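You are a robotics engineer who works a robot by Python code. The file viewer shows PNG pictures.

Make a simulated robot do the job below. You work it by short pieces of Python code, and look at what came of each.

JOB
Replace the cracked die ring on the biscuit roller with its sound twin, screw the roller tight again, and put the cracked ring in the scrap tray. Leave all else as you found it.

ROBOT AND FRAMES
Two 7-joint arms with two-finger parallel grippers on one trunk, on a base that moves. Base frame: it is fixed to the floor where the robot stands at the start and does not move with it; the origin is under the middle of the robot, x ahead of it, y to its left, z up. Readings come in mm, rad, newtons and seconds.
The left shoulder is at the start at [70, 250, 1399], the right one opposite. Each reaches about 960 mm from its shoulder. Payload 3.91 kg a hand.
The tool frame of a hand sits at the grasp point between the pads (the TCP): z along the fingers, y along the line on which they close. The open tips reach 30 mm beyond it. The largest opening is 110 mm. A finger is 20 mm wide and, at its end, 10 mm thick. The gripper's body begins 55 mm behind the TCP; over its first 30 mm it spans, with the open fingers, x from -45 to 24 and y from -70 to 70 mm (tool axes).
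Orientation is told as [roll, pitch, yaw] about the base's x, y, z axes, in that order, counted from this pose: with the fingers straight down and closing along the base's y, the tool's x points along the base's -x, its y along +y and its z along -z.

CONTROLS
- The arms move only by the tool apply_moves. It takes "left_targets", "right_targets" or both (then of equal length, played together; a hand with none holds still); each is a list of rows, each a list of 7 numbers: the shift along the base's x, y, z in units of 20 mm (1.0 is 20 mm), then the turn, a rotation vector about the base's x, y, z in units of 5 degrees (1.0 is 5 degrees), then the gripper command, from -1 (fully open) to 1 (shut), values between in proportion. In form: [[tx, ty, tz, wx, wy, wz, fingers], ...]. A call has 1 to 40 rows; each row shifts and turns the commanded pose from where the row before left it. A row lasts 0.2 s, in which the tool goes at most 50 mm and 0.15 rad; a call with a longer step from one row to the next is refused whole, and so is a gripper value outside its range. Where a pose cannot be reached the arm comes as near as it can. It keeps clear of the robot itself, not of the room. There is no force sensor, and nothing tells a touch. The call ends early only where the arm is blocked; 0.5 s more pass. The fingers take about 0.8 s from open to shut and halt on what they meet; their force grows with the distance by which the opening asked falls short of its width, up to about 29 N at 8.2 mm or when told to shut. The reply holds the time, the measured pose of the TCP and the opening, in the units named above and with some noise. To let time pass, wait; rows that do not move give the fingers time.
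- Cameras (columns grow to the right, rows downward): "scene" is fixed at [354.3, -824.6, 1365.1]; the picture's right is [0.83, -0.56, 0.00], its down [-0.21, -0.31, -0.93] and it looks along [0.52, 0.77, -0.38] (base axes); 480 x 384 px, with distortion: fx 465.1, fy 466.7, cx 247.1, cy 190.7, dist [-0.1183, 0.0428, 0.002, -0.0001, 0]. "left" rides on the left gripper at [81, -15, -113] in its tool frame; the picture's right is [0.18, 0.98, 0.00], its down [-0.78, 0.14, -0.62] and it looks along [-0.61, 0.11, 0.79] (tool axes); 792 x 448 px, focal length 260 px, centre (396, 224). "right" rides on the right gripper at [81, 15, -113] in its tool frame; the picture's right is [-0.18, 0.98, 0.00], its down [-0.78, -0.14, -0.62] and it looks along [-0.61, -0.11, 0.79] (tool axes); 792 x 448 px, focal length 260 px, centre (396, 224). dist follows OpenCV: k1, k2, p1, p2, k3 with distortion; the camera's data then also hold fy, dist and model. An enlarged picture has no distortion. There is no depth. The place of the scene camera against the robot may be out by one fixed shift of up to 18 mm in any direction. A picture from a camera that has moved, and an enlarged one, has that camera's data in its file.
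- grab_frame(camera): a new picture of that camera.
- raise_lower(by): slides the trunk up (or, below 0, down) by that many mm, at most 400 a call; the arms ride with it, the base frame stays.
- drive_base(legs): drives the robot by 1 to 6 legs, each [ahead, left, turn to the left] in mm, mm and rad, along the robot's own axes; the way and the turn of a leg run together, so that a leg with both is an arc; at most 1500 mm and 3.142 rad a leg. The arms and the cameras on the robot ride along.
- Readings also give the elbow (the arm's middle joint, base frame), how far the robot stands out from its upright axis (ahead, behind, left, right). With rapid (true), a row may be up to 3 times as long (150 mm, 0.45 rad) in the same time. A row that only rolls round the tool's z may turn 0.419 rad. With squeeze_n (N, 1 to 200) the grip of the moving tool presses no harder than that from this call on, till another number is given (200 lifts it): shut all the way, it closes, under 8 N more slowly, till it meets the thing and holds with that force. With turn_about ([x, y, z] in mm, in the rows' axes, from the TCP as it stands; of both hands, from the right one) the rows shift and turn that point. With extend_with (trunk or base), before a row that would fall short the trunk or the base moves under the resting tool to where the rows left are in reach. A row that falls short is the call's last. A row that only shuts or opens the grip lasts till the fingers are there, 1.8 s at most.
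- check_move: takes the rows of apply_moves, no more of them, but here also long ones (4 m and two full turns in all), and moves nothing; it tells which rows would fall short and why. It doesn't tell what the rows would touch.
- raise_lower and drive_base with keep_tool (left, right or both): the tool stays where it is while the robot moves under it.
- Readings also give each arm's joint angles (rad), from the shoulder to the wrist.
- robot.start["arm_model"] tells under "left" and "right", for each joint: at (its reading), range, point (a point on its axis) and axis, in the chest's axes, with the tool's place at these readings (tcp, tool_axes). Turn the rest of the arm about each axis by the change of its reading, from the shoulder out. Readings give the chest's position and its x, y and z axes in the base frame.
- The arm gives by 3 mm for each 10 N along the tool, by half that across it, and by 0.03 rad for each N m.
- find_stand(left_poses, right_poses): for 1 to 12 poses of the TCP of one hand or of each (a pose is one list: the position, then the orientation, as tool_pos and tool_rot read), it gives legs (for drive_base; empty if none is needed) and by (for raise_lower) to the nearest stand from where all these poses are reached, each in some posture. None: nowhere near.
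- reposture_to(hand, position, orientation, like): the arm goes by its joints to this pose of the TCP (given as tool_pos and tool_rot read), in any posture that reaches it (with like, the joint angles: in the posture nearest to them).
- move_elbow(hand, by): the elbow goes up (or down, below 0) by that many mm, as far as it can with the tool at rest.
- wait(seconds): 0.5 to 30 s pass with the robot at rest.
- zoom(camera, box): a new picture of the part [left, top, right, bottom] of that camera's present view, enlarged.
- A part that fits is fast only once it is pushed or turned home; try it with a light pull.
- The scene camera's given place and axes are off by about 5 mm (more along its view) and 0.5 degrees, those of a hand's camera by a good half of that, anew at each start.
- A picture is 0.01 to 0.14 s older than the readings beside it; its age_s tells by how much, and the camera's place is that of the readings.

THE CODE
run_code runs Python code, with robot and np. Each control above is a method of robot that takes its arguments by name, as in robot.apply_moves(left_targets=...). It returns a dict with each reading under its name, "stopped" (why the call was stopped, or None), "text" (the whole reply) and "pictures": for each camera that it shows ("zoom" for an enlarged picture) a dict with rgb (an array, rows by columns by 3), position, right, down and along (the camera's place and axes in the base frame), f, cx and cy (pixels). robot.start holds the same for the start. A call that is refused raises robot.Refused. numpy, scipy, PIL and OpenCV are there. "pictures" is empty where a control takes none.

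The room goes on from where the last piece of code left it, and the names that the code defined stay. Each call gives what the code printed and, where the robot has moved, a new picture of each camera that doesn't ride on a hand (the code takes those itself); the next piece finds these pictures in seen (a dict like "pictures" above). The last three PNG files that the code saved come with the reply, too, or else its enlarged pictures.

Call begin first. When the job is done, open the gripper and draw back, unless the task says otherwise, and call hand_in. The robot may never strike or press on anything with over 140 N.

Request:
begin()

```text
The code runs in /workdir/runs/start0.
time_s: 0.0
left_tool_pos: [659.2, 212.8, 1086.4]
left_tool_rot: [0.0, 0.001, -0.001]
left_width: 109.9
left_joint angles: [0.764, 0.309, -0.497, 1.471, 0.618, -2.016, 0.487]
left_elbow: [351.4, 362.8, 1132.7]
right_tool_pos: [457.9, -200.3, 1123.8]
right_tool_rot: [0.0, 0.002, 0.001]
right_width: 110.1
right_joint angles: [0.777, 0.74, -0.874, 2.168, -2.005, 1.941, -2.0]
right_elbow: [295.8, -506.3, 1189.3]
trunk travel left (down, up): [-834.0, 106.0]
robot x, y, heading: [0.8, -0.3, -0.001]
stands out: [716.0, 290.0, 443.0, 592.0]
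chest position: [5.6, -1.2, 1397.4]
chest axes: [[1.0, 0.0, -0.0038], [0.0, 1.0, 0.0004], [0.0038, -0.0004, 1.0]]
at 0 s; pictures: scene
```

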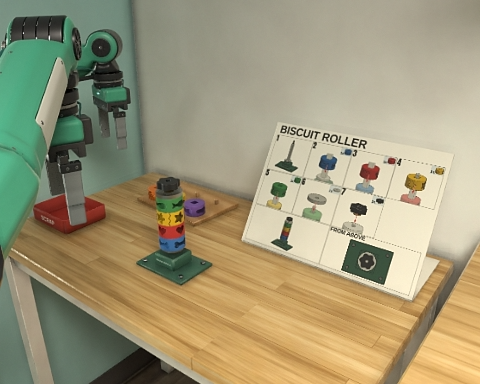

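```python
print(robot.start.keys())
from PIL import Image
def save(p,name):
    Image.fromarray(p['rgb']).save(name)
r=robot.zoom(camera='scene',box=[235,110,465,310]); save(r['pictures']['zoom'],'a.png')
r=robot.zoom(camera='scene',box=[120,165,250,290]); save(r['pictures']['zoom'],'b.png')
r=robot.grab_frame(camera='left'); save(r['pictures']['left'],'c.png')
print(r['text'])
print(robot.start['arm_model'])
print({k:v for k,v in r['pictures']['left'].items() if k!='rgb'})
```

```text
dict_keys(['stopped', 'text', 'time_s', 'left_tool_pos', 'left_tool_rot', 'left_width', 'left_joint angles', 'left_elbow', 'right_tool_pos', 'right_tool_rot', 'right_width', 'right_joint angles', 'right_elbow', 'trunk travel left (down, up)', 'robot x, y, heading', 'stands out', 'chest position', 'chest axes', 'pictures', 'arm_model'])
taken
{'left': {'at': [0.76393, 0.30927, -0.49812, 1.47131, 0.61785, -2.01498, 0.48695], 'range': [[-1.15192, 2.96706], [-0.40143, 2.56563], [-2.56563, 2.56563], [0.03491, 2.51327], [-2.86234, 2.86234], [-2.00713, 2.00713], [-3.00197, 3.00197]], 'point': [[64.6, 174.9, 0.5], [64.6, 250.5, 0.5], [144.0, 287.0, -81.8], [343.9, 363.0, -263.6], [449.8, 320.0, -226.7], [649.8, 213.7, -117.3], [650.2, 213.7, -172.3]], 'axis': [[0.0, -1.0, 0.0004], [0.7195, 0.0002, 0.6945], [-0.6615, -0.3041, 0.6855], [-0.1581, -0.837, -0.5239], [-0.7951, 0.4225, -0.435], [-0.468, -0.8837, -0.0027], [-0.0064, 0.0003, 1.0]], 'slides': [False, False, False, False, False, False, False], 'tcp': [651.0, 213.6, -307.3], 'tool_axes': [[-1.0, 0.0001, -0.0064], [0.0001, 1.0, -0.0003], [0.0064, -0.0003, -1.0]]}, 'right': {'at': [0.77702, 0.74002, -0.87424, 2.16805, -2.00521, 1.94133, -2.00015], 'range': [[-1.15192, 2.96706], [-0.40143, 2.56563], [-2.56563, 2.56563], [0.03491, 2.51327], [-2.86234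, 2.86234], [-2.00713, 2.00713], [-3.00197, 3.00197]], 'point': [[64.6, -173.9, 0.6], [64.6, -249.5, 0.7], [127.0, -330.4, -62.2], [288.9, -508.0, -207.4], [352.4, -412.4, -171.9], [449.4, -199.1, -80.3], [449.8, -199.1, -135.3]], 'axis': [[0.0, -1.0, 0.0004], [-0.7103, -0.0003, -0.7039], [0.5198, -0.6745, -0.5243], [0.2403, -0.4735, 0.8474], [0.3856, 0.8477, 0.3643], [-0.9092, 0.4162, -0.0062], [0.0066, -0.0004, -1.0]], 'slides': [False, False, False, False, False, False, False], 'tcp': [450.7, -199.2, -270.3], 'tool_axes': [[-1.0, 0.0, -0.0066], [0.0, 1.0, -0.0004], [0.0066, -0.0004, -1.0]]}}
{'position': array([ 578.3,  199.1, 1198.7]), 'right': array([-1.774e-01,  9.841e-01, -4.000e-04]), 'down': array([0.7767, 0.1403, 0.6142]), 'along': array([ 0.6045,  0.1086, -0.7892]), 'f': 260.4, 'cx': 396.0, 'cy': 224.0, 'age_s': 0.031}
at 0 s; pictures: a.png, b.png, c.png
```

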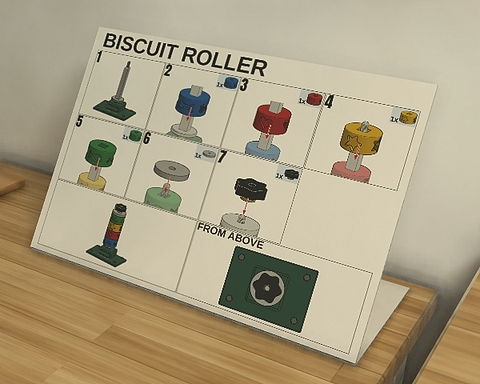

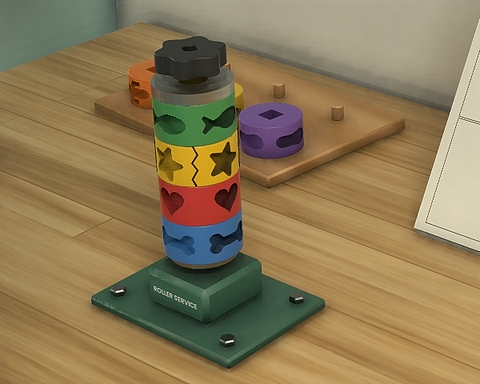

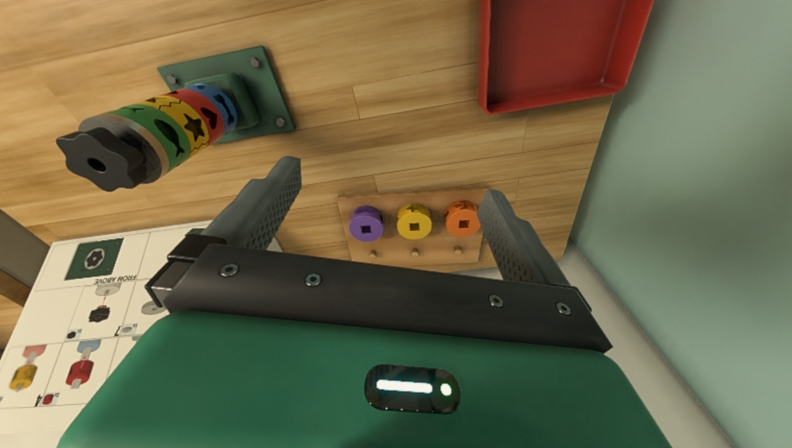

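```python
r=robot.zoom(camera='scene',box=[262,130,362,230]); save(r['pictures']['zoom'],'a.png')
r=robot.zoom(camera='left',box=[320,170,500,290]); save(r['pictures']['zoom'],'b.png')
r=robot.grab_frame(camera='right'); save(r['pictures']['right'],'c.png')
print({k:v for k,v in r['pictures']['right'].items() if k!='rgb'})
print({k:v for k,v in robot.start['pictures']['scene'].items() if k!='rgb'})
```

```text
{'position': array([ 380. , -185.4, 1236.4]), 'right': array([1.778e-01, 9.841e-01, 5.000e-04]), 'down': array([ 0.7762, -0.1407,  0.6145]), 'along': array([ 0.6048, -0.1088, -0.7889]), 'f': 260.4, 'cx': 396.0, 'cy': 224.0, 'age_s': 0.047}
{'position': array([ 354.3, -824.6, 1365.1]), 'right': array([ 0.8301, -0.5577,  0.    ]), 'down': array([-0.2099, -0.3124, -0.9265]), 'along': array([ 0.5167,  0.769 , -0.3763]), 'f': 465.1, 'cx': 247.1, 'cy': 190.7, 'fy': 466.7, 'dist': array([-1.183e-01,  4.280e-02,  2.000e-03, -1.000e-04,  0.000e+00]), 'model': 'radial', 'age_s': 0.051}
at 0 s; pictures: a.png, b.png, c.png
```

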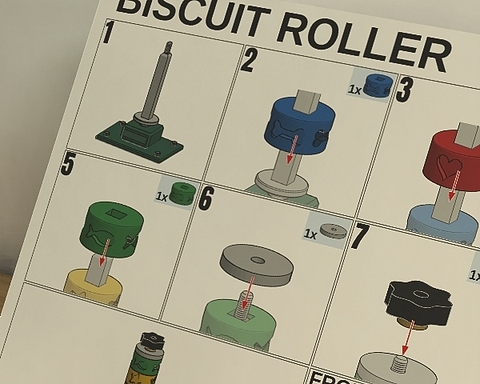

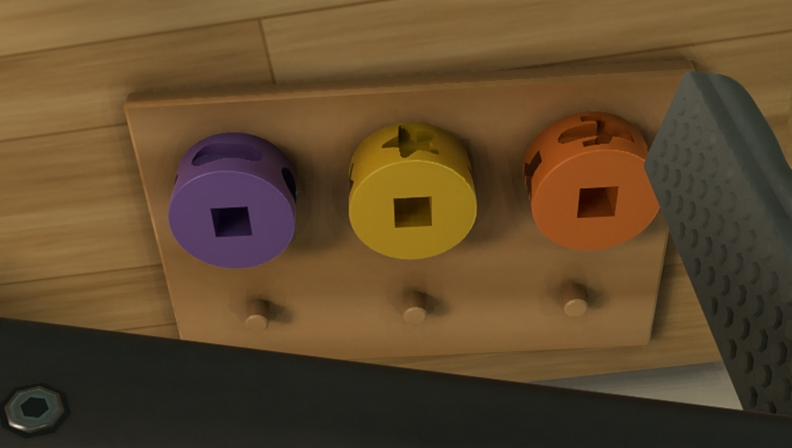

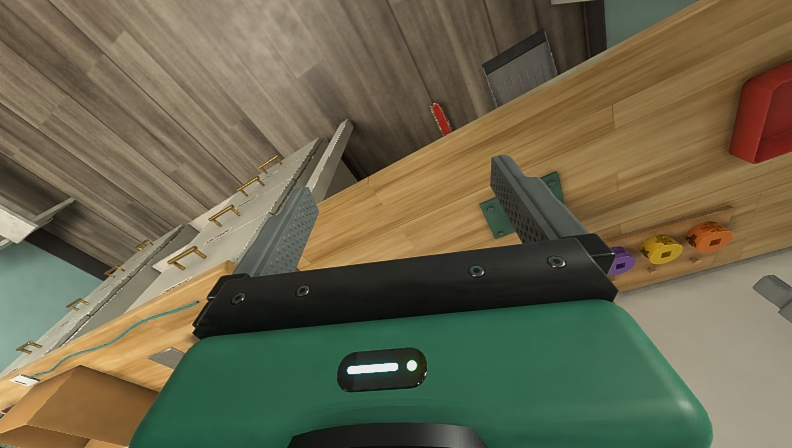

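```python
r=robot.zoom(camera='scene',box=[345,140,445,220]); save(r['pictures']['zoom'],'a.png')
r=robot.zoom(camera='scene',box=[130,170,230,250]); save(r['pictures']['zoom'],'b.png'); zs=r['pictures']['zoom']
print({k:v for k,v in zs.items() if k!='rgb'})
r=robot.zoom(camera='left',box=[40,35,320,205]); save(r['pictures']['zoom'],'c.png'); zl=r['pictures']['zoom']
print({k:v for k,v in zl.items() if k!='rgb'})
```

```text
{'position': array([ 354.3, -824.6, 1365.1]), 'right': array([ 0.8301, -0.5577,  0.    ]), 'down': array([-0.2099, -0.3124, -0.9265]), 'along': array([ 0.5167,  0.769 , -0.3763]), 'f': 2208.8, 'cx': 561.1, 'cy': 100.1, 'age_s': 0.051}
{'position': array([ 578.3,  199.1, 1198.7]), 'right': array([-1.774e-01,  9.841e-01, -4.000e-04]), 'down': array([0.7767, 0.1403, 0.6142]), 'along': array([ 0.6045,  0.1086, -0.7892]), 'f': 686.3, 'cx': 965.2, 'cy': 498.1, 'age_s': 0.031}
at 0 s; pictures: a.png, b.png, c.png
```

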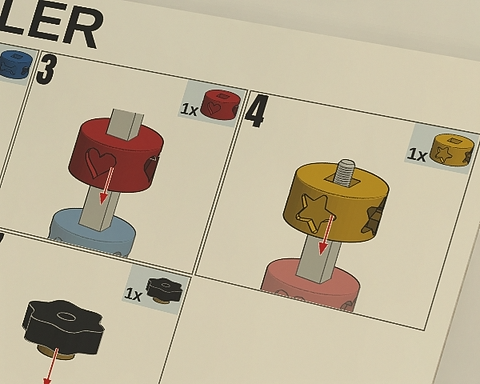

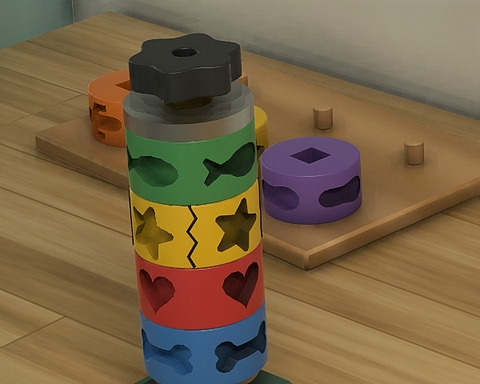

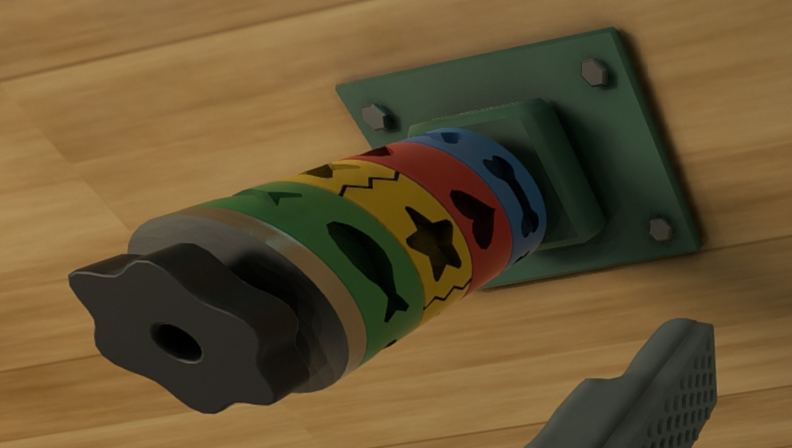

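```python
import cv2
from scipy.spatial.transform import Rotation as Rot
np.set_printoptions(precision=3,suppress=True,linewidth=150)
def ray(p,u,v):
    if 'dist' in p and p.get('dist') is not None:
        K=np.array([[p['f'],0,p['cx']],[0,p.get('fy',p['f']),p['cy']],[0,0,1]])
        x,y=cv2.undistortPoints(np.array([[[u,v]]],float),K,np.array(p['dist']))[0,0]
    else:
        x=(u-p['cx'])/p['f']; y=(v-p['cy'])/p['f']
    d=np.array(p['along'])+x*np.array(p['right'])+y*np.array(p['down'])
    return np.array(p['position'],float),d/np.linalg.norm(d)
def tri(*obs):
    A=np.zeros((3,3));b=np.zeros(3);rs=[]
    for p,u,v in obs:
        o,d=ray(p,u,v);M=np.eye(3)-np.outer(d,d);A+=M;b+=M@o;rs.append((o,M))
    X=np.linalg.solve(A,b)
    return X,np.array([np.linalg.norm(M@(X-o)) for o,M in rs])
def onz(p,u,v,z):
    o,d=ray(p,u,v);return o+d*(z-o[2])/d[2]
def proj(p,X):
    X=np.array(X,float)-p['position']
    z=X@p['along'];return np.stack([p['cx']+p['f']*(X@p['right'])/z,p['cy']+p['f']*(X@p['down'])/z],-1)
print('knob',tri((zs,184,52),(zl,176,341)))
L0=robot.grab_frame(camera='left')['pictures']['left']; R0=robot.grab_frame(camera='right')['pictures']['right']; S0=robot.start['pictures']['scene']
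print('purple',tri((zs,311,156),(L0,366,229.5),(R0,620,263)))
print('yellow',tri((L0,414,227.5),(R0,660,254)))
print('orange',tri((L0,464,224.5),(R0,706,240)))
print('peg',tri((zs,414,143),(L0,372.5,254.5)))
print('peg2',tri((zs,323,109),(L0,414.5,253)))
print('plate corner', tri((S0,137,263),(L0,264,45)))
print('plate corner', tri((S0,181,283),(L0,157,66)))
```

```text
knob (array([ 705.467,   -4.183, 1025.083]), array([7.78, 7.78]))
purple (array([862.516, 200.668, 861.594]), array([12.471,  4.969,  8.973]))
yellow (array([843.356, 277.405, 855.765]), array([0.35, 0.35]))
orange (array([829.029, 362.732, 846.078]), array([0.291, 0.291]))
peg (array([942.334, 216.701, 845.429]), array([9.667, 9.667]))
peg2 (array([923.953, 295.408, 844.979]), array([9.311, 9.311]))
plate corner (array([636.656,  48.697, 831.177]), array([9.783, 9.783]))
plate corner (array([681.158, -81.753, 833.409]), array([9.645, 9.645]))
at 0 s; pictures: none, as the robot has not moved
```

```python
R0m=np.diag([-1.,1,-1])
def Rof(rpy): return Rot.from_euler('xyz',rpy).as_matrix()@R0m
def rpyof(R): return Rot.from_matrix(R@R0m).as_euler('xyz')
last=dict(robot.start)
grip={'left':-1.,'right':-1.}
cmd={h:(np.array(last[h+'_tool_pos'],float),Rof(last[h+'_tool_rot'])) for h in ('left','right')}
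def upd(r):
    global last
    last.update({k:v for k,v in r.items() if k not in('pictures',)})
    return r
def pose(h): return np.array(last[h+'_tool_pos'],float),Rof(last[h+'_tool_rot'])
def show(h):
    print(h,'pos',last[h+'_tool_pos'],'rot',np.round(np.degrees(last[h+'_tool_rot']),2),'w',last[h+'_width'],'q',last[h+'_joint angles'],'t',last['time_s'],'stopped',last['stopped'])
def rows_to(p0,Ra,p1,Rb,g,step=30,astep=0.12,n=None):
    d=np.array(p1,float)-p0; w=Rot.from_matrix(Rb@Ra.T).as_rotvec()
    if n is None: n=max(1,int(np.ceil(max(np.linalg.norm(d)/step,np.linalg.norm(w)/astep))))
    return [list(d/n/20)+list(np.degrees(w)/n/5)+[g] for _ in range(n)]
def play(h,rows,**kw):
    for i in range(0,len(rows),40):
        r=upd(robot.apply_moves(**{h+'_targets':[[float(x) for x in a] for a in rows[i:i+40]]},**kw))
        if r['stopped']: print('STOP',r['stopped'],r['text']); break
    return r
def goto(h,p=None,rpy=None,g=None,step=30,astep=0.12,base='meas',quiet=False,**kw):
    p0,Ra=pose(h) if base=='meas' else cmd[h]
    p1=p0 if p is None else np.array(p,float)
    Rb=Ra if rpy is None else Rof(np.radians(rpy))
    if g is not None: grip[h]=g
    r=play(h,rows_to(p0,Ra,p1,Rb,grip[h],step,astep),**kw)
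    cmd[h]=(p1,Rb)
    if not quiet: show(h)
    return r
def pic(c,name=None):
    p=robot.grab_frame(camera=c)['pictures'][c]
    if name: save(p,name)
    return p
def zoom(c,box,name=None):
    p=robot.zoom(camera=c,box=[float(b) for b in box])['pictures']['zoom']
    if name: save(p,name)
    return p
def zoomat(c,X,half,name=None):
    p=pic(c); u,v=proj(p,X); H,W=p['rgb'].shape[:2]
    hw=half*W/H
    u=min(max(u,hw),W-hw); v=min(max(v,half),H-half)
    return zoom(c,[u-hw,v-half,u+hw,v+half],name)
r=goto('left',[659,213,1110],[0,0,0]); print(r['text']); print(r['pictures'].keys())
r=goto('left',[700,0,1110],[0,0,0])
A1=pic('left','a.png'); A1z=zoomat('left',[700,0,1000],70,'b.png')
```

```text
left pos [658.2, 212.9, 1108.0] rot [ 0.    0.06 -0.06] w 109.9 q [0.822, 0.361, -0.571, 1.494, 0.726, -2.021, 0.557] t 1.3 stopped None
time_s: 1.3
left_tool_pos: [658.2, 212.9, 1108.0]
left_tool_rot: [0.0, 0.001, -0.001]
left_width: 109.9
left_joint angles: [0.822, 0.361, -0.571, 1.494, 0.726, -2.021, 0.557]
left_elbow: [357.3, 383.5, 1155.1]
right_tool_pos: [458.3, -200.0, 1123.9]
right_tool_rot: [0.0, 0.002, 0.001]
right_width: 110.1
right_joint angles: [0.778, 0.738, -0.874, 2.166, -2.004, 1.943, -2.0]
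right_elbow: [295.8, -506.3, 1189.3]
left joints allow a turn about the tool's z of: [3.84, -2.443]
trunk travel left (down, up): [-834.0, 106.0]
robot x, y, heading: [0.8, -0.3, -0.001]
stands out: [715.0, 290.0, 464.0, 592.0]
chest position: [5.6, -1.1, 1397.3]
chest axes: [[1.0, 0.0, -0.0039], [0.0, 1.0, 0.0003], [0.0039, -0.0003, 1.0]]
dict_keys([])
left pos [699.1, 2.0, 1112.2] rot [ 0.17 -0.11  0.06] w 109.9 q [1.121, 0.065, -0.99, 1.103, 0.902, -1.794, 0.826] t 3.5 stopped None
at 4 s; pictures: scene, a.png, b.png
```

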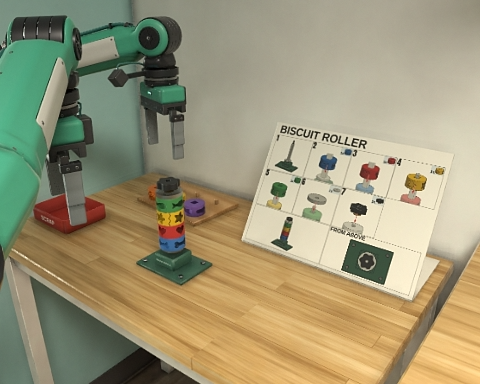

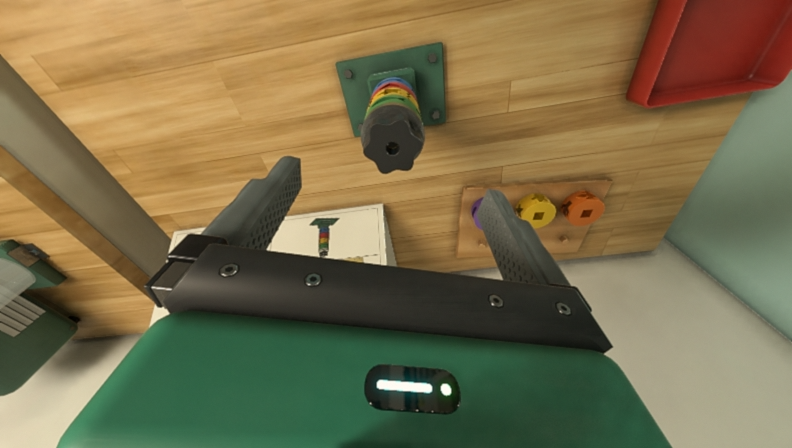

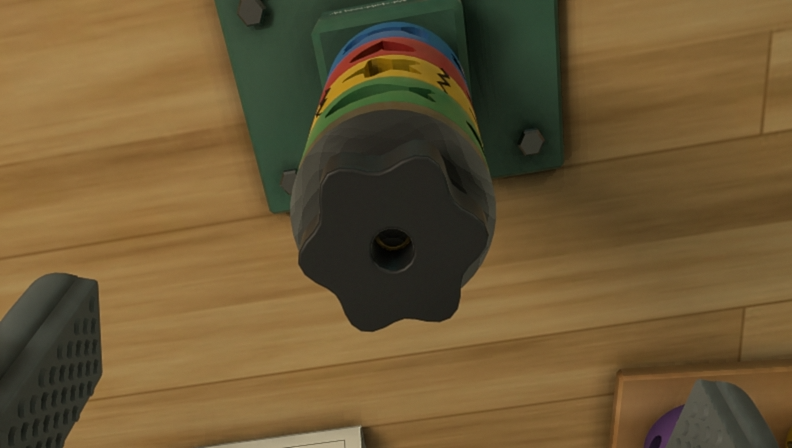

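```python
def settle(h,p,rpy,tol=0.5,it=3,**kw):
    # closed loop on the measured pose
    for i in range(it):
        p0,Ra=pose(h); Rb=Rof(np.radians(rpy))
        e=np.linalg.norm(np.array(p)-p0); ea=np.degrees(np.linalg.norm(Rot.from_matrix(Rb@Ra.T).as_rotvec()))
        if e<tol and ea<0.25: break
        r=goto(h,p,rpy,quiet=True,**kw)
        if r['stopped']: break
    show(h)
settle('left',[700,0,1090],[0,0,-70]); A2=pic('left'); A2z=zoomat('left',[700,0,1000],70,'a.png')
settle('left',[700,0,1090],[0,0,70]); A3=pic('left','c.png'); A3z=zoomat('left',[700,0,1000],70,'b.png'); print(last['text'])
```

```text
left pos [700.4, 2.7, 1091.5] rot [ -0.29   0.23 -69.61] w 109.9 q [1.178, 0.098, -1.157, 1.068, 1.047, -1.686, -0.356] t 7.3 stopped None
left pos [700.8, 0.2, 1089.6] rot [ 0.06 -0.34 69.84] w 109.9 q [1.021, -0.009, -0.819, 1.068, 0.689, -1.834, 1.95] t 13.4 stopped None
time_s: 13.4
left_tool_pos: [700.8, 0.2, 1089.6]
left_tool_rot: [0.001, -0.006, 1.219]
left_width: 109.9
left_joint angles: [1.021, -0.009, -0.819, 1.068, 0.689, -1.834, 1.95]
left_elbow: [420.9, 235.1, 1196.0]
right_tool_pos: [458.7, -201.0, 1124.2]
right_tool_rot: [0.002, 0.002, 0.001]
right_width: 110.1
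right_joint angles: [0.778, 0.74, -0.873, 2.169, -2.004, 1.943, -1.998]
right_elbow: [294.9, -507.0, 1185.8]
left joints allow a turn about the tool's z of: [5.061, -1.396]
trunk travel left (down, up): [-834.0, 106.0]
robot x, y, heading: [0.8, -0.3, -0.001]
stands out: [770.0, 290.0, 319.0, 593.0]
chest position: [5.7, -2.6, 1396.5]
chest axes: [[1.0, 0.0, -0.0041], [0.0, 1.0, 0.0011], [0.0041, -0.0011, 1.0]]
at 13 s; pictures: scene, a.png, c.png, b.png
```

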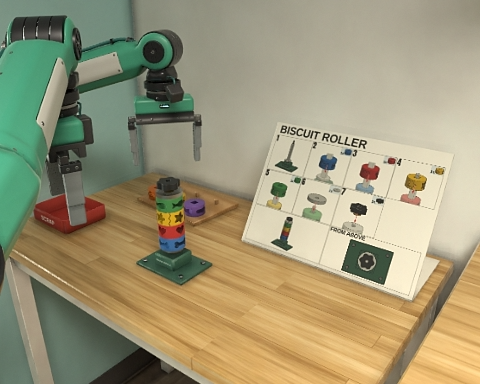

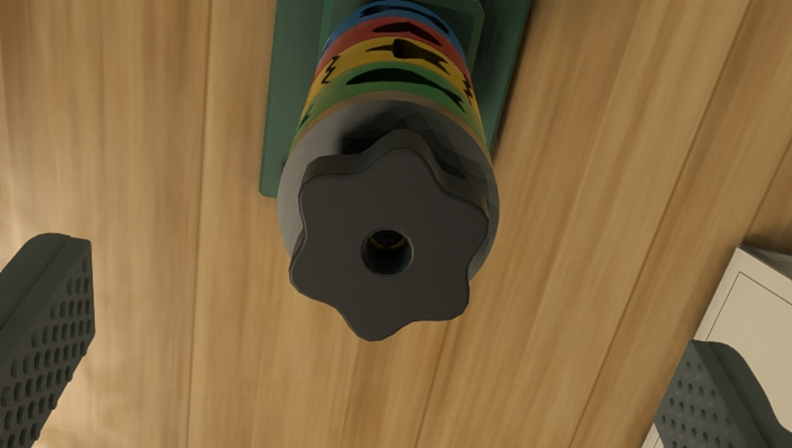

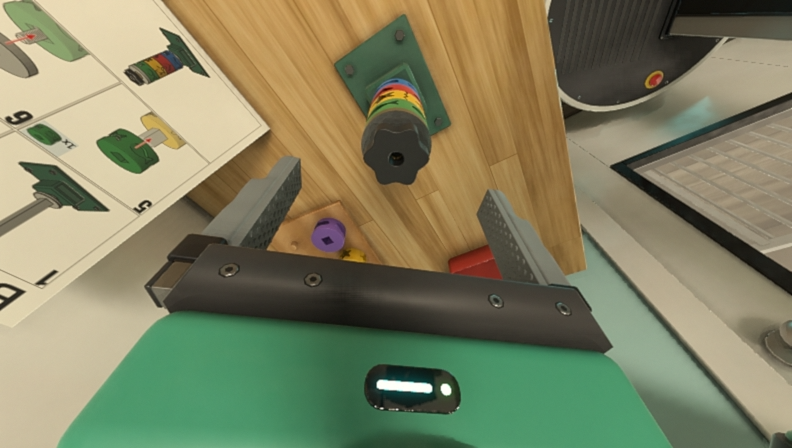

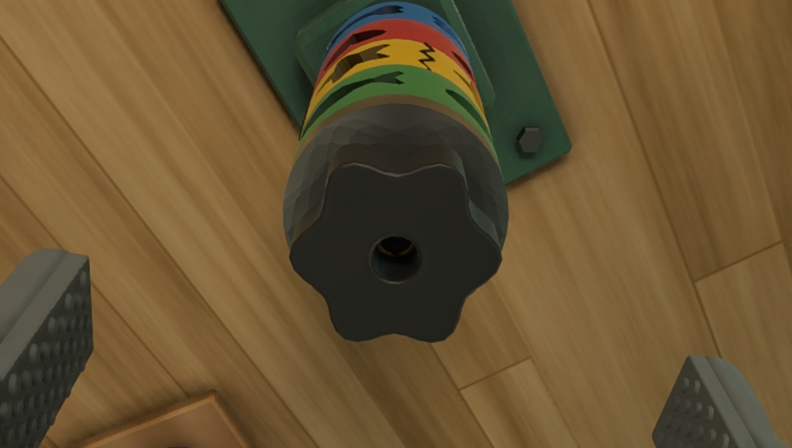

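```python
print(tri((A1z,392.5,250),(A2z,387,252),(A3z,396,259),(zl,176,341)))
print(tri((A1z,392.5,250),(A2z,387,252),(A3z,396,259)))
for z in (1015,1020,1025):
    print(z,onz(A1z,392.5,250,z),onz(A2z,387,252,z),onz(A3z,396,259,z),onz(zl,176,341,z))
for i in range(5):
    upd(robot.wait(seconds=0.5)); show('left'); p=pic('left'); print(p['position'],p['along'])
```

```text
(array([ 698.545,   -0.566, 1021.701]), array([0.496, 1.779, 1.455, 0.998]))
(array([ 699.074,   -0.241, 1019.931]), array([0.768, 1.483, 1.167]))
1015 [ 701.455   -0.596 1015.   ] [ 698.642   -1.829 1015.   ] [ 700.499    2.532 1015.   ] [ 702.97    -9.473 1015.   ]
1020 [ 699.467   -0.899 1020.   ] [ 697.559    0.147 1020.   ] [ 700.128    0.305 1020.   ] [ 699.577   -3.796 1020.   ]
1025 [ 697.479   -1.201 1025.   ] [ 696.476    2.122 1025.   ] [ 699.758   -1.922 1025.   ] [ 696.184    1.881 1025.   ]
left pos [700.8, 0.2, 1089.6] rot [ 0.06 -0.34 69.84] w 109.9 q [1.019, -0.009, -0.819, 1.068, 0.689, -1.834, 1.95] t 13.9 stopped None
[ 686.7  -80.4 1201.2] [ 0.105  0.611 -0.785]
left pos [700.8, 0.2, 1089.6] rot [ 0.06 -0.34 69.84] w 109.9 q [1.019, -0.009, -0.819, 1.068, 0.689, -1.834, 1.95] t 14.4 stopped None
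[ 686.7  -80.4 1201.2] [ 0.105  0.611 -0.785]
left pos [700.8, 0.2, 1089.6] rot [ 0.06 -0.34 69.84] w 109.9 q [1.019, -0.009, -0.819, 1.068, 0.689, -1.834, 1.95] t 14.9 stopped None
[ 686.7  -80.5 1201.2] [ 0.105  0.611 -0.785]
left pos [700.8, 0.2, 1089.6] rot [ 0.06 -0.34 69.84] w 109.9 q [1.021, -0.009, -0.819, 1.068, 0.689, -1.834, 1.95] t 15.4 stopped None
[ 686.7  -80.5 1201.2] [ 0.105  0.611 -0.785]
left pos [700.8, 0.2, 1089.6] rot [ 0.06 -0.34 69.84] w 109.9 q [1.019, -0.009, -0.819, 1.068, 0.689, -1.834, 1.95] t 16.0 stopped None
[ 686.7  -80.4 1201.2] [ 0.105  0.611 -0.785]
at 16 s; pictures: scene
```

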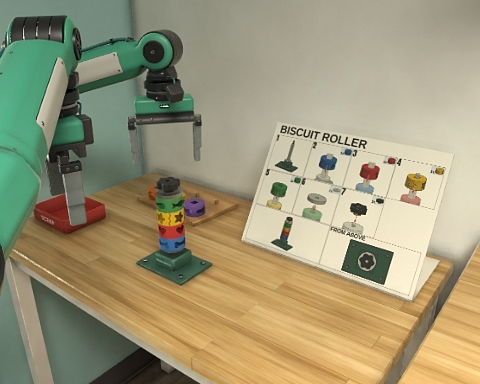

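```python
C=np.array([699,-0.3])
def pol(P,c): d=P[:2]-c[:2]; return round(float(np.hypot(*d)),1),round(float(np.degrees(np.arctan2(d[1],d[0]))),1)
for p,cen,pts in((A1z,(392.5,250),[(299,260),(333,171),(430,157),(489,236),(450,319),(366,331)]),(A3z,(396,259),[(290,257),(340,167),(455,168),(502,258),(447,339),(348,339)])):
    c=onz(p,*cen,1020.5)
    print([pol(onz(p,*q,1020.5),c) for q in pts])
# plate
print(tri((A1,349,74),(A3,400,36.5),(L0,172,79)))
print(tri((A1,434,59),(L0,256,63)),tri((A1,437,114),(A3,437,124),(L0,280,122)))
for q in [(335,61),(443,41),(446,122)]: print(onz(A1,*q,832))
S1=zoom('scene',[125,165,225,245],'a.png'); S2=zoom('scene',[125,210,225,290],'b.png')
A4=zoomat('left',[700,0,900],75,'c.png')
```

```text
[(24.1, -73.2), (24.1, -133.8), (24.6, 168.8), (24.5, 109.0), (24.5, 49.0), (23.9, -7.5)]
[(24.4, -11.0), (24.3, -70.0), (24.4, -131.1), (24.5, 170.8), (24.5, 111.2), (24.1, 50.8)]
(array([683.817, -63.68 , 834.079]), array([0.107, 0.853, 0.92 ]))
(array([646.929,  41.45 , 835.336]), array([0.338, 0.338])) (array([686.083,  54.759, 862.839]), array([18.002, 39.767, 24.656]))
[672.797 -82.609 832.   ]
[627.221  47.822 832.   ]
[720.151  80.515 832.   ]
at 16 s; pictures: a.png, b.png, c.png
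```

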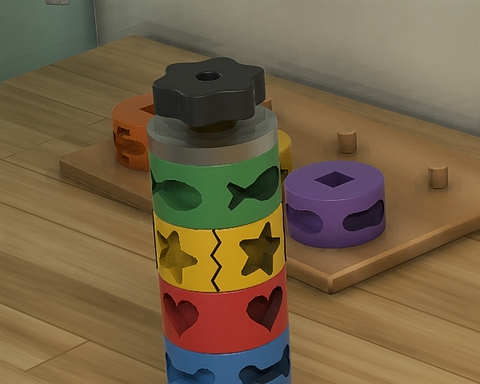

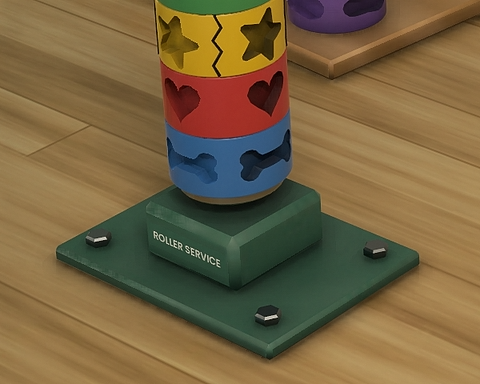

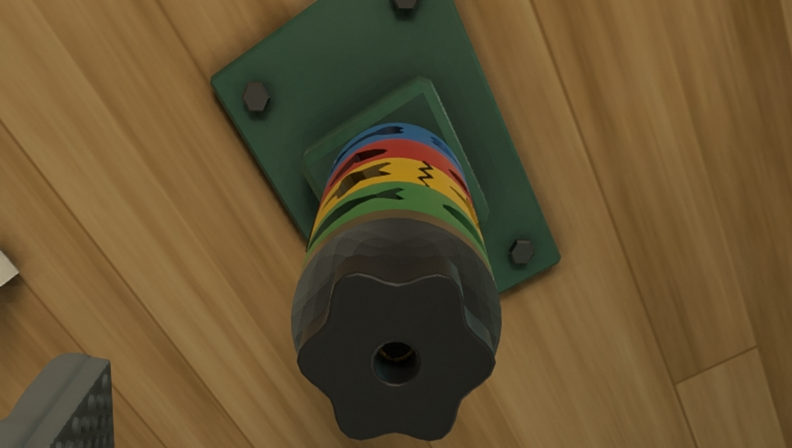

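```python
K=np.array([699,-0.3,1020.5])
o,d=ray(S1,207,75); off=(K-o)-d*((K-o)@d); print('scene offset',off)
def sfix(p):
    q=dict(p); q['position']=np.array(p['position'])+off; return q
def oncyl(p,u,v,c,R):
    o,d=ray(p,u,v); f=o[:2]-c[:2]; a=d[:2]@d[:2]; b=2*f@d[:2]; cc=f@f-R*R
    t=(-b-np.sqrt(b*b-4*a*cc))/(2*a); return o+t*d
def linedist(p,u,v,c):
    o,d=ray(p,u,v); n=np.array([-d[1],d[0]]);n/=np.linalg.norm(n); return (o[:2]-c[:2])@n
s1=sfix(S1); s2=sfix(S2)
print('radii',linedist(s1,147,130,K),linedist(s1,277,122,K),linedist(s1,152,200,K),linedist(s1,282,200,K))
for n,(u,v) in dict(wtop=(213,147),wbot=(214,165),gbot=(218,229),ybot=(222,293),rbot=(226,352)).items(): print(n,oncyl(s1,u,v,K,28))
print('blue bot',oncyl(s2,230,197,K,28))
print('knob',oncyl(s1,183,95,K,24),oncyl(s1,184,122,K,24))
print('plate corner', onz(s2,269,348,832),onz(s2,269,358,826))
S3=zoom('scene',[140,170,200,218],'a.png')
```

```text
scene offset [-13.225   2.129  -8.885]
radii 26.916540086848876 -28.4484020599637 27.189919646280053 -28.702465873392367
wtop [688.219 -26.141 998.65 ]
wbot [688.128 -26.103 990.447]
gbot [687.975 -26.038 960.822]
ybot [687.818 -25.97  930.477]
rbot [687.792 -25.959 901.833]
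blue bot [687.287 -25.732 871.864]
knob [ 680.814  -15.961 1020.375] [ 680.521  -15.614 1008.162]
plate corner [673.579 -87.227 832.   ] [673.982 -85.688 826.   ]
at 16 s; pictures: a.png
```

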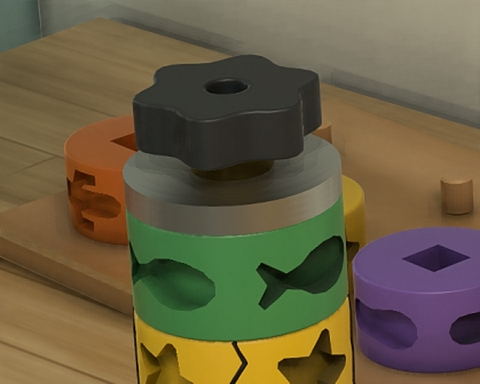

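```python
def nudge(h,d=(0,0,0),w=(0,0,0),g=None,n=1,quiet=False,**kw):
    if g is not None: grip[h]=g
    r=play(h,[list(np.array(d,float)/20/n)+list(np.array(w,float)/5/n)+[grip[h]]]*n,**kw)
    if not quiet: show(h)
    return r
goto('left',[699,0,1075],[0,0,-10.5])
for d in [(0,0,0),(0,1,0),(0,1,0),(0,1,0),(0,-1,0),(0,-1,0),(0,-1,0),(1,0,0),(1,0,0),(-1,0,0),(-1,0,0),(0,0,-1),(0,0,-1),(0,0,1),(0,0,1)]:
    print(d,end=' '); nudge('left',d)
```

```text
left pos [698.4, 0.9, 1073.8] rot [ -0.11  -0.17 -10.89] w 109.9 q [1.087, 0.063, -1.026, 1.066, 0.895, -1.723, 0.621] t 18.8 stopped None
(0, 0, 0) left pos [699.3, -0.3, 1074.5] rot [  0.    -0.17 -10.77] w 109.9 q [1.087, 0.061, -1.026, 1.063, 0.894, -1.721, 0.623] t 19.1 stopped None
(0, 1, 0) left pos [699.1, 0.9, 1074.5] rot [  0.06  -0.11 -10.66] w 109.9 q [1.087, 0.063, -1.025, 1.065, 0.894, -1.721, 0.623] t 19.6 stopped None
(0, 1, 0) left pos [699.0, 2.2, 1073.8] rot [  0.06  -0.11 -10.66] w 109.9 q [1.087, 0.063, -1.025, 1.065, 0.894, -1.721, 0.621] t 20.1 stopped None
(0, 1, 0) left pos [700.3, 2.7, 1075.5] rot [ -0.06  -0.11 -10.66] w 109.9 q [1.087, 0.066, -1.023, 1.068, 0.895, -1.723, 0.621] t 20.9 stopped None
(0, -1, 0) left pos [698.6, 2.4, 1075.4] rot [  0.06  -0.11 -10.66] w 109.9 q [1.086, 0.065, -1.025, 1.07, 0.894, -1.724, 0.625] t 21.5 stopped None
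(0, -1, 0) left pos [698.8, 1.8, 1076.5] rot [ -0.11  -0.17 -10.83] w 109.9 q [1.087, 0.063, -1.025, 1.066, 0.894, -1.723, 0.623] t 21.9 stopped None
(0, -1, 0) left pos [699.9, -0.1, 1076.3] rot [ -0.11  -0.17 -10.83] w 109.9 q [1.089, 0.061, -1.025, 1.063, 0.894, -1.723, 0.621] t 22.6 stopped None
(1, 0, 0) left pos [699.6, -0.1, 1076.3] rot [ -0.11  -0.17 -10.83] w 109.9 q [1.087, 0.061, -1.025, 1.065, 0.894, -1.723, 0.623] t 22.9 stopped None
(1, 0, 0) left pos [700.9, -0.6, 1074.7] rot [ -0.11  -0.06 -10.71] w 109.9 q [1.089, 0.058, -1.025, 1.054, 0.894, -1.719, 0.618] t 23.6 stopped None
(-1, 0, 0) left pos [699.5, 0.7, 1075.2] rot [ -0.11  -0.06 -10.71] w 109.9 q [1.089, 0.061, -1.023, 1.061, 0.894, -1.723, 0.621] t 24.3 stopped None
(-1, 0, 0) left pos [698.5, 0.7, 1074.9] rot [  0.    -0.06 -10.71] w 109.9 q [1.086, 0.063, -1.023, 1.068, 0.894, -1.724, 0.623] t 24.9 stopped None
(0, 0, -1) left pos [699.3, 0.1, 1075.4] rot [ -0.11  -0.06 -10.77] w 109.9 q [1.087, 0.059, -1.023, 1.063, 0.894, -1.723, 0.623] t 25.4 stopped None
(0, 0, -1) left pos [699.0, -0.1, 1073.4] rot [ -0.11  -0.06 -10.77] w 109.9 q [1.086, 0.059, -1.025, 1.063, 0.892, -1.721, 0.623] t 25.8 stopped None
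(0, 0, 1) left pos [698.8, -0.8, 1074.3] rot [ -0.06  -0.17 -10.66] w 109.9 q [1.086, 0.061, -1.025, 1.066, 0.892, -1.723, 0.625] t 26.3 stopped None
(0, 0, 1) left pos [698.9, -0.8, 1074.3] rot [ -0.17  -0.17 -10.66] w 109.9 q [1.086, 0.061, -1.023, 1.066, 0.892, -1.723, 0.625] t 26.6 stopped None
at 27 s; pictures: scene
```

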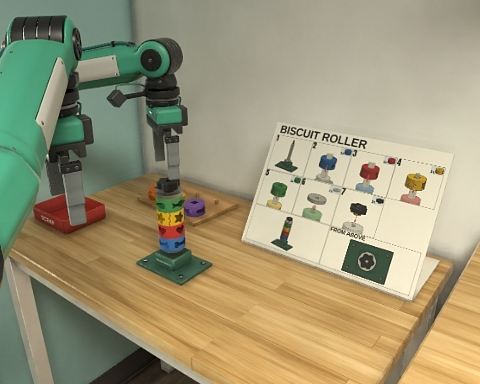

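```python
cmd['left']=(np.array([699.1,0.1,1075.1]),Rof(np.radians([-0.06,-0.13,-10.72])))
def go(p=None,rpy=None,g=None,step=30,astep=0.14,h='left',quiet=False,hold=0,**kw):
    p0,Ra=cmd[h]
    p1=p0.copy() if p is None else np.array([p0[i] if p[i] is None else p[i] for i in range(3)],float)
    if g is not None: grip[h]=g
    if rpy is None: rows=rows_to(p0,Ra,p1,Ra,grip[h],step,astep); Rb=Ra
    else:
        if np.isscalar(rpy): rpy=[0,0,rpy]
        e0=np.degrees(rpyof(Ra)); e0[2]+=360*np.round((yawc[h]-e0[2])/360); e1=np.array(rpy,float)
        n=max(1,int(np.ceil(max(np.linalg.norm(p1-p0)/step,np.radians(np.linalg.norm(e1-e0))/astep))))
        rows=[];Rp=Ra
        for i in range(1,n+1):
            Rb=Rof(np.radians(e0+(e1-e0)*i/n))
            rows+=rows_to(p0,Rp,p0+(p1-p0)/n,Rb,grip[h],n=1);Rp=Rb
        yawc[h]=e1[2]
    rows+=[[0,0,0,0,0,0,grip[h]]]*hold
    r=play(h,rows,**kw); cmd[h]=(p1,Rb)
    if not quiet:
        pm,Rm=pose(h); print('cmd',p1,round(yawc[h],1),'| err',pm-p1,np.round(np.degrees(Rot.from_matrix(Rm@Rb.T).as_rotvec()),2),'w',last[h+'_width'],'q7',last[h+'_joint angles'][6],'t',last['time_s'],r['stopped'] or '')
    return r
yawc={'left':-10.72,'right':0.}
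def rect(p,c,z,half=35,s=6,ang=0):
    n=int(2*half*s); a=(np.arange(n)-n/2+0.5)/s
    # picture: up = +x , left = +y (turned by ang)
    U,V=np.meshgrid(a,a); ca,sa=np.cos(np.radians(ang)),np.sin(np.radians(ang))
    X=np.stack([c[0]+(-V)*ca-(-U)*sa,c[1]+(-V)*sa+(-U)*ca,np.full_like(U,z)],-1)
    uv=proj(p,X).astype(np.float32)
    return cv2.remap(p['rgb'],uv[...,0]-0.5,uv[...,1]-0.5,cv2.INTER_CUBIC)
def mark(im,radii=(),s=6,gain=1.):
    im=np.clip(im.astype(float)*gain,0,255).astype(np.uint8).copy(); n=im.shape[0]; c=n/2-0.5
    for r in radii: cv2.circle(im,(int(c*16),int(c*16)),int(r*s*16),(0,255,255),1,cv2.LINE_AA,4)
    cv2.line(im,(n//2-8,n//2),(n//2+8,n//2),(255,0,255),1);cv2.line(im,(n//2,n//2-8),(n//2,n//2+8),(255,0,255),1)
    return im
def hs(ims,name): Image.fromarray(np.hstack(ims)).save(name)
def snap(X,half=50,h='left'):
    p=zoomat(h,X,half); p['cmd']=(cmd[h][0].copy(),cmd[h][1].copy()); p['meas']=pose(h); return p
V=[]
for y in (109.5,-10.5,-130.5):
    go([699,0,1060],y,hold=2); V.append(snap(K,50))
hs([mark(rect(p,K,1020.5),(5,24.4),gain=2) for p in V],'a.png')
for p in V:
    pm,Rm=p['meas']; print(Rm.T@(p['position']-pm),Rm.T@p['along'],Rm.T@p['right'],p['f'],p['cx'],p['cy'])
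```

```text
cmd [ 699.    0. 1060.] 109.5 | err [ 0.  -0.2  0.2] [0.16 0.06 0.16] w 109.9 q7 2.574 t 30.1 
cmd [ 699.    0. 1060.] -10.5 | err [ 1.2 -0.6 -1.3] [-0.05  0.36 -0.33] w 109.9 q7 0.618 t 33.6 
cmd [ 699.    0. 1060.] -130.5 | err [0.7 1.2 0.3] [ 0.26 -0.14  0.09] w 109.9 q7 -1.395 t 37.1 
[  80.293  -14.939 -112.041] [-0.606  0.109  0.788] [0.177 0.984 0.   ] 1166.6 392.0 424.2
[  82.73   -14.596 -111.177] [-0.606  0.111  0.788] [0.181 0.984 0.   ] 1166.6 397.3 408.1
[  80.382  -15.263 -112.584] [-0.606  0.109  0.788] [0.178 0.984 0.001] 1166.6 389.7 413.0
at 37 s; pictures: scene, a.png
```

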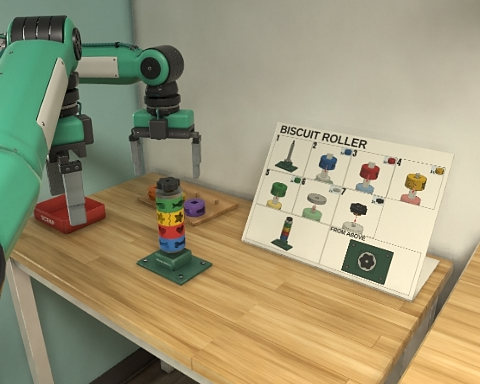

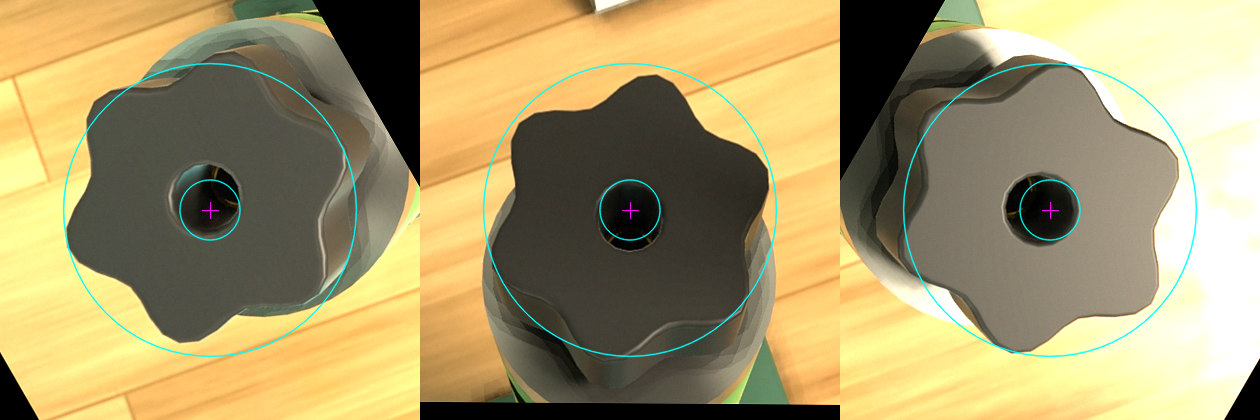

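```python
for p in V:
    pm,Rm=p['cmd']; print(Rm.T@(p['position']-pm),Rm.T@p['along'],Rm.T@p['right'])
for d in [(0,0,1),(0,0,-1)]*3:
    go(cmd['left'][0]+d,hold=2); p=pic('left'); pm,Rm=cmd['left']; print('   ',Rm.T@(p['position']-pm),Rm.T@p['along'],Rm.T@p['right'])
p=pic('left','a.png')
```

```text
[  80.775  -15.103 -112.   ] [-0.608  0.111  0.786] [0.18  0.984 0.001]
[  80.853  -14.273 -110.4  ] [-0.602  0.106  0.791] [0.175 0.985 0.001]
[  81.16  -15.53 -113.3 ] [-0.601  0.109  0.791] [0.18  0.984 0.001]
cmd [ 699.    0. 1061.] -130.5 | err [ 0.1 -0.   0.1] [ 0.26 -0.14  0.15] w 109.9 q7 -1.391 t 37.8 
    [  80.076  -16.182 -113.1  ] [-0.6    0.11   0.792] [0.18  0.984 0.   ]
cmd [ 699.    0. 1060.] -130.5 | err [-0.2  0.3  0.8] [ 0.26 -0.14  0.15] w 109.9 q7 -1.389 t 38.5 
    [  80.021  -15.478 -112.3  ] [-0.601  0.11   0.792] [0.182 0.983 0.001]
cmd [ 699.    0. 1061.] -130.5 | err [-1.3  0.7 -0.9] [ 0.26 -0.14  0.15] w 109.9 q7 -1.389 t 39.2 
    [  79.655  -17.138 -113.6  ] [-0.601  0.111  0.791] [0.182 0.983 0.   ]
cmd [ 699.    0. 1060.] -130.5 | err [0.  0.4 0.6] [ 0.26 -0.14  0.15] w 109.9 q7 -1.393 t 39.9 
    [  81.787  -14.487 -113.7  ] [-0.601  0.11   0.792] [0.183 0.983 0.002]
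cmd [ 699.    0. 1061.] -130.5 | err [0.4 1.  0.7] [ 0.26 -0.14  0.15] w 109.9 q7 -1.391 t 40.6 
    [  80.922  -16.116 -113.5  ] [-0.599  0.109  0.793] [0.183 0.983 0.003]
cmd [ 699.    0. 1060.] -130.5 | err [-0.3  0.2 -0.3] [ 0.26 -0.14  0.15] w 109.9 q7 -1.391 t 41.3 
    [  80.132  -16.887 -112.2  ] [-0.602  0.108  0.791] [0.18  0.984 0.002]
at 41 s; pictures: scene, a.png
```

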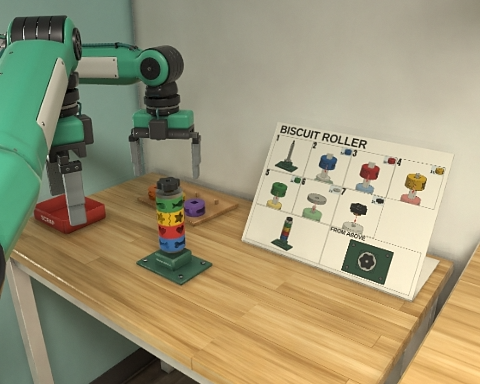

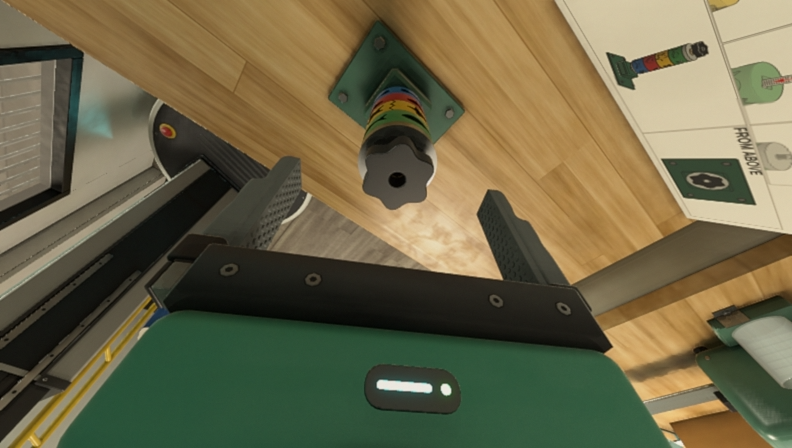

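```python
def unit(v): v=np.array(v,float); return v/np.linalg.norm(v)
MNT=dict(pos=np.array([80.7,-15.1,-112.6]),along=unit([-0.606,0.109,0.788]),right=unit([0.178,0.984,0]))
MNT['right']=unit(MNT['right']-MNT['along']*(MNT['along']@MNT['right'])); MNT['down']=np.cross(MNT['along'],MNT['right']); print(MNT)
def fixcam(p,P=None,R=None):
    P=p['cmd'][0] if P is None else P; R=p['meas'][1] if R is None else R
    q=dict(p); q['position']=P+R@MNT['pos']
    for k in('along','right','down'): q[k]=R@MNT[k]
    return q
def toolcam(p): return fixcam(p,np.zeros(3),np.eye(3))
hs([mark(rect(fixcam(p),K,1020.5,half=15,s=14),(5.5,),s=14,gain=2.5) for p in V],'a.png')
hs([mark(rect(fixcam(p,R=p['cmd'][1]),K,1020.5,half=15,s=14),(5.5,),s=14,gain=2.5) for p in V],'b.png')
```

```text
{'pos': array([  80.7,  -15.1, -112.6]), 'along': array([-0.606,  0.109,  0.788]), 'right': array([0.178, 0.984, 0.   ]), 'down': array([-0.775,  0.14 , -0.616])}
at 41 s; pictures: a.png, b.png
```

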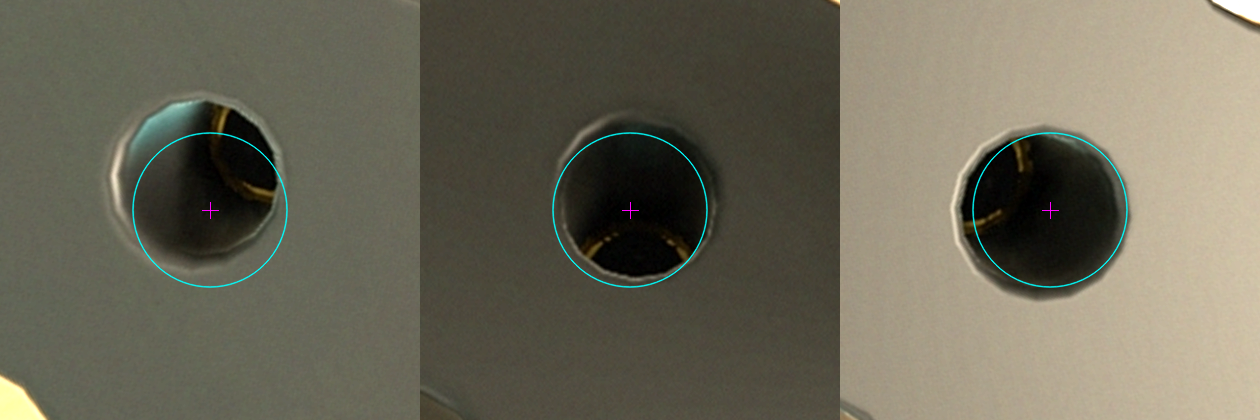

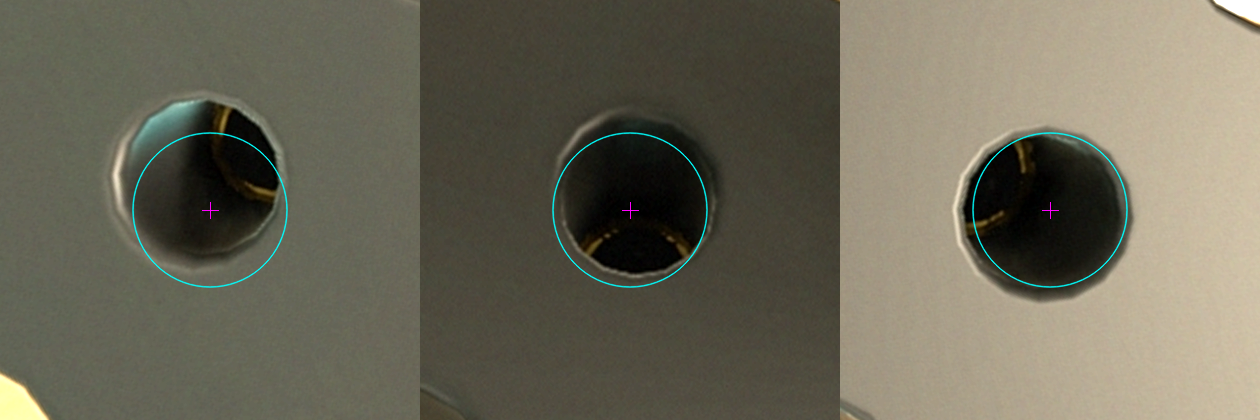

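```python
MNT['pos']=np.array([81.05,-14.1,-112.6])
AX=np.array([699.9,0.1]); K=np.array([*AX,1020.5])
def gw(w): return 1-2*w/110
go([*AX,1060],-130.5,g=gw(70),hold=3)
go([*AX,1033],step=10,hold=2)
p=snap(K,70); save(p,'a.png'); zoom('scene',[130,150,210,214],'b.png')
```

```text
cmd [ 699.9    0.1 1060. ] -130.5 | err [-0.5  0.9  0. ] [ 0.32  0.02 -0.25] w 70.2 q7 -1.403 t 42.9 
cmd [ 699.9    0.1 1033. ] -130.5 | err [-0.5  1.2  0.3] [ 0.42 -0.13 -0.31] w 70.2 q7 -1.421 t 44.0
at 44 s; pictures: scene, a.png, b.png
```

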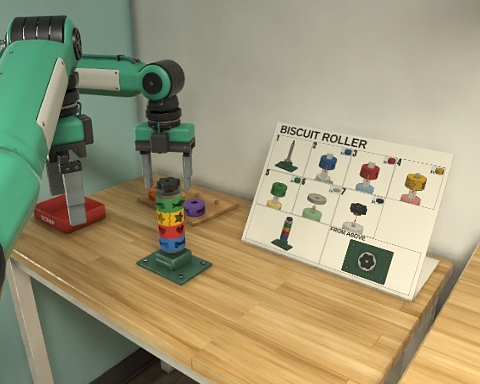

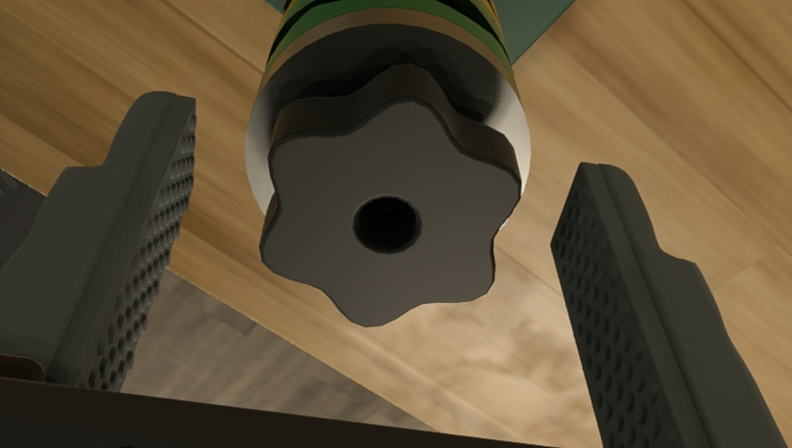

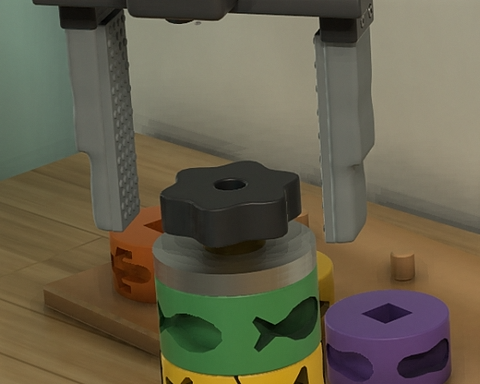

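```python
go([None,None,1032],g=gw(55),hold=1)
go(g=1,hold=2)
G0=snap(K,70); save(G0,'a.png')
go(rpy=-70.5,astep=0.08,hold=1)
G1=snap(K,70); save(G1,'b.png'); zoom('scene',[130,150,210,214],'c.png')
```

```text
cmd [ 699.9    0.1 1032. ] -130.5 | err [-0.8 -1.   1. ] [ 0.45 -0.09  0.15] w 55.1 q7 -1.414 t 44.8 
cmd [ 699.9    0.1 1032. ] -130.5 | err [-0.5 -0.4 -0.6] [ 0.21 -0.11 -0.08] w 40.4 q7 -1.417 t 45.8 
cmd [ 699.9    0.1 1032. ] -70.5 | err [-0.2 -0.4 -0.4] [ 0.11  0.04 -0.15] w 40.4 q7 -0.4 t 49.0
at 49 s; pictures: scene, a.png, b.png, c.png
```

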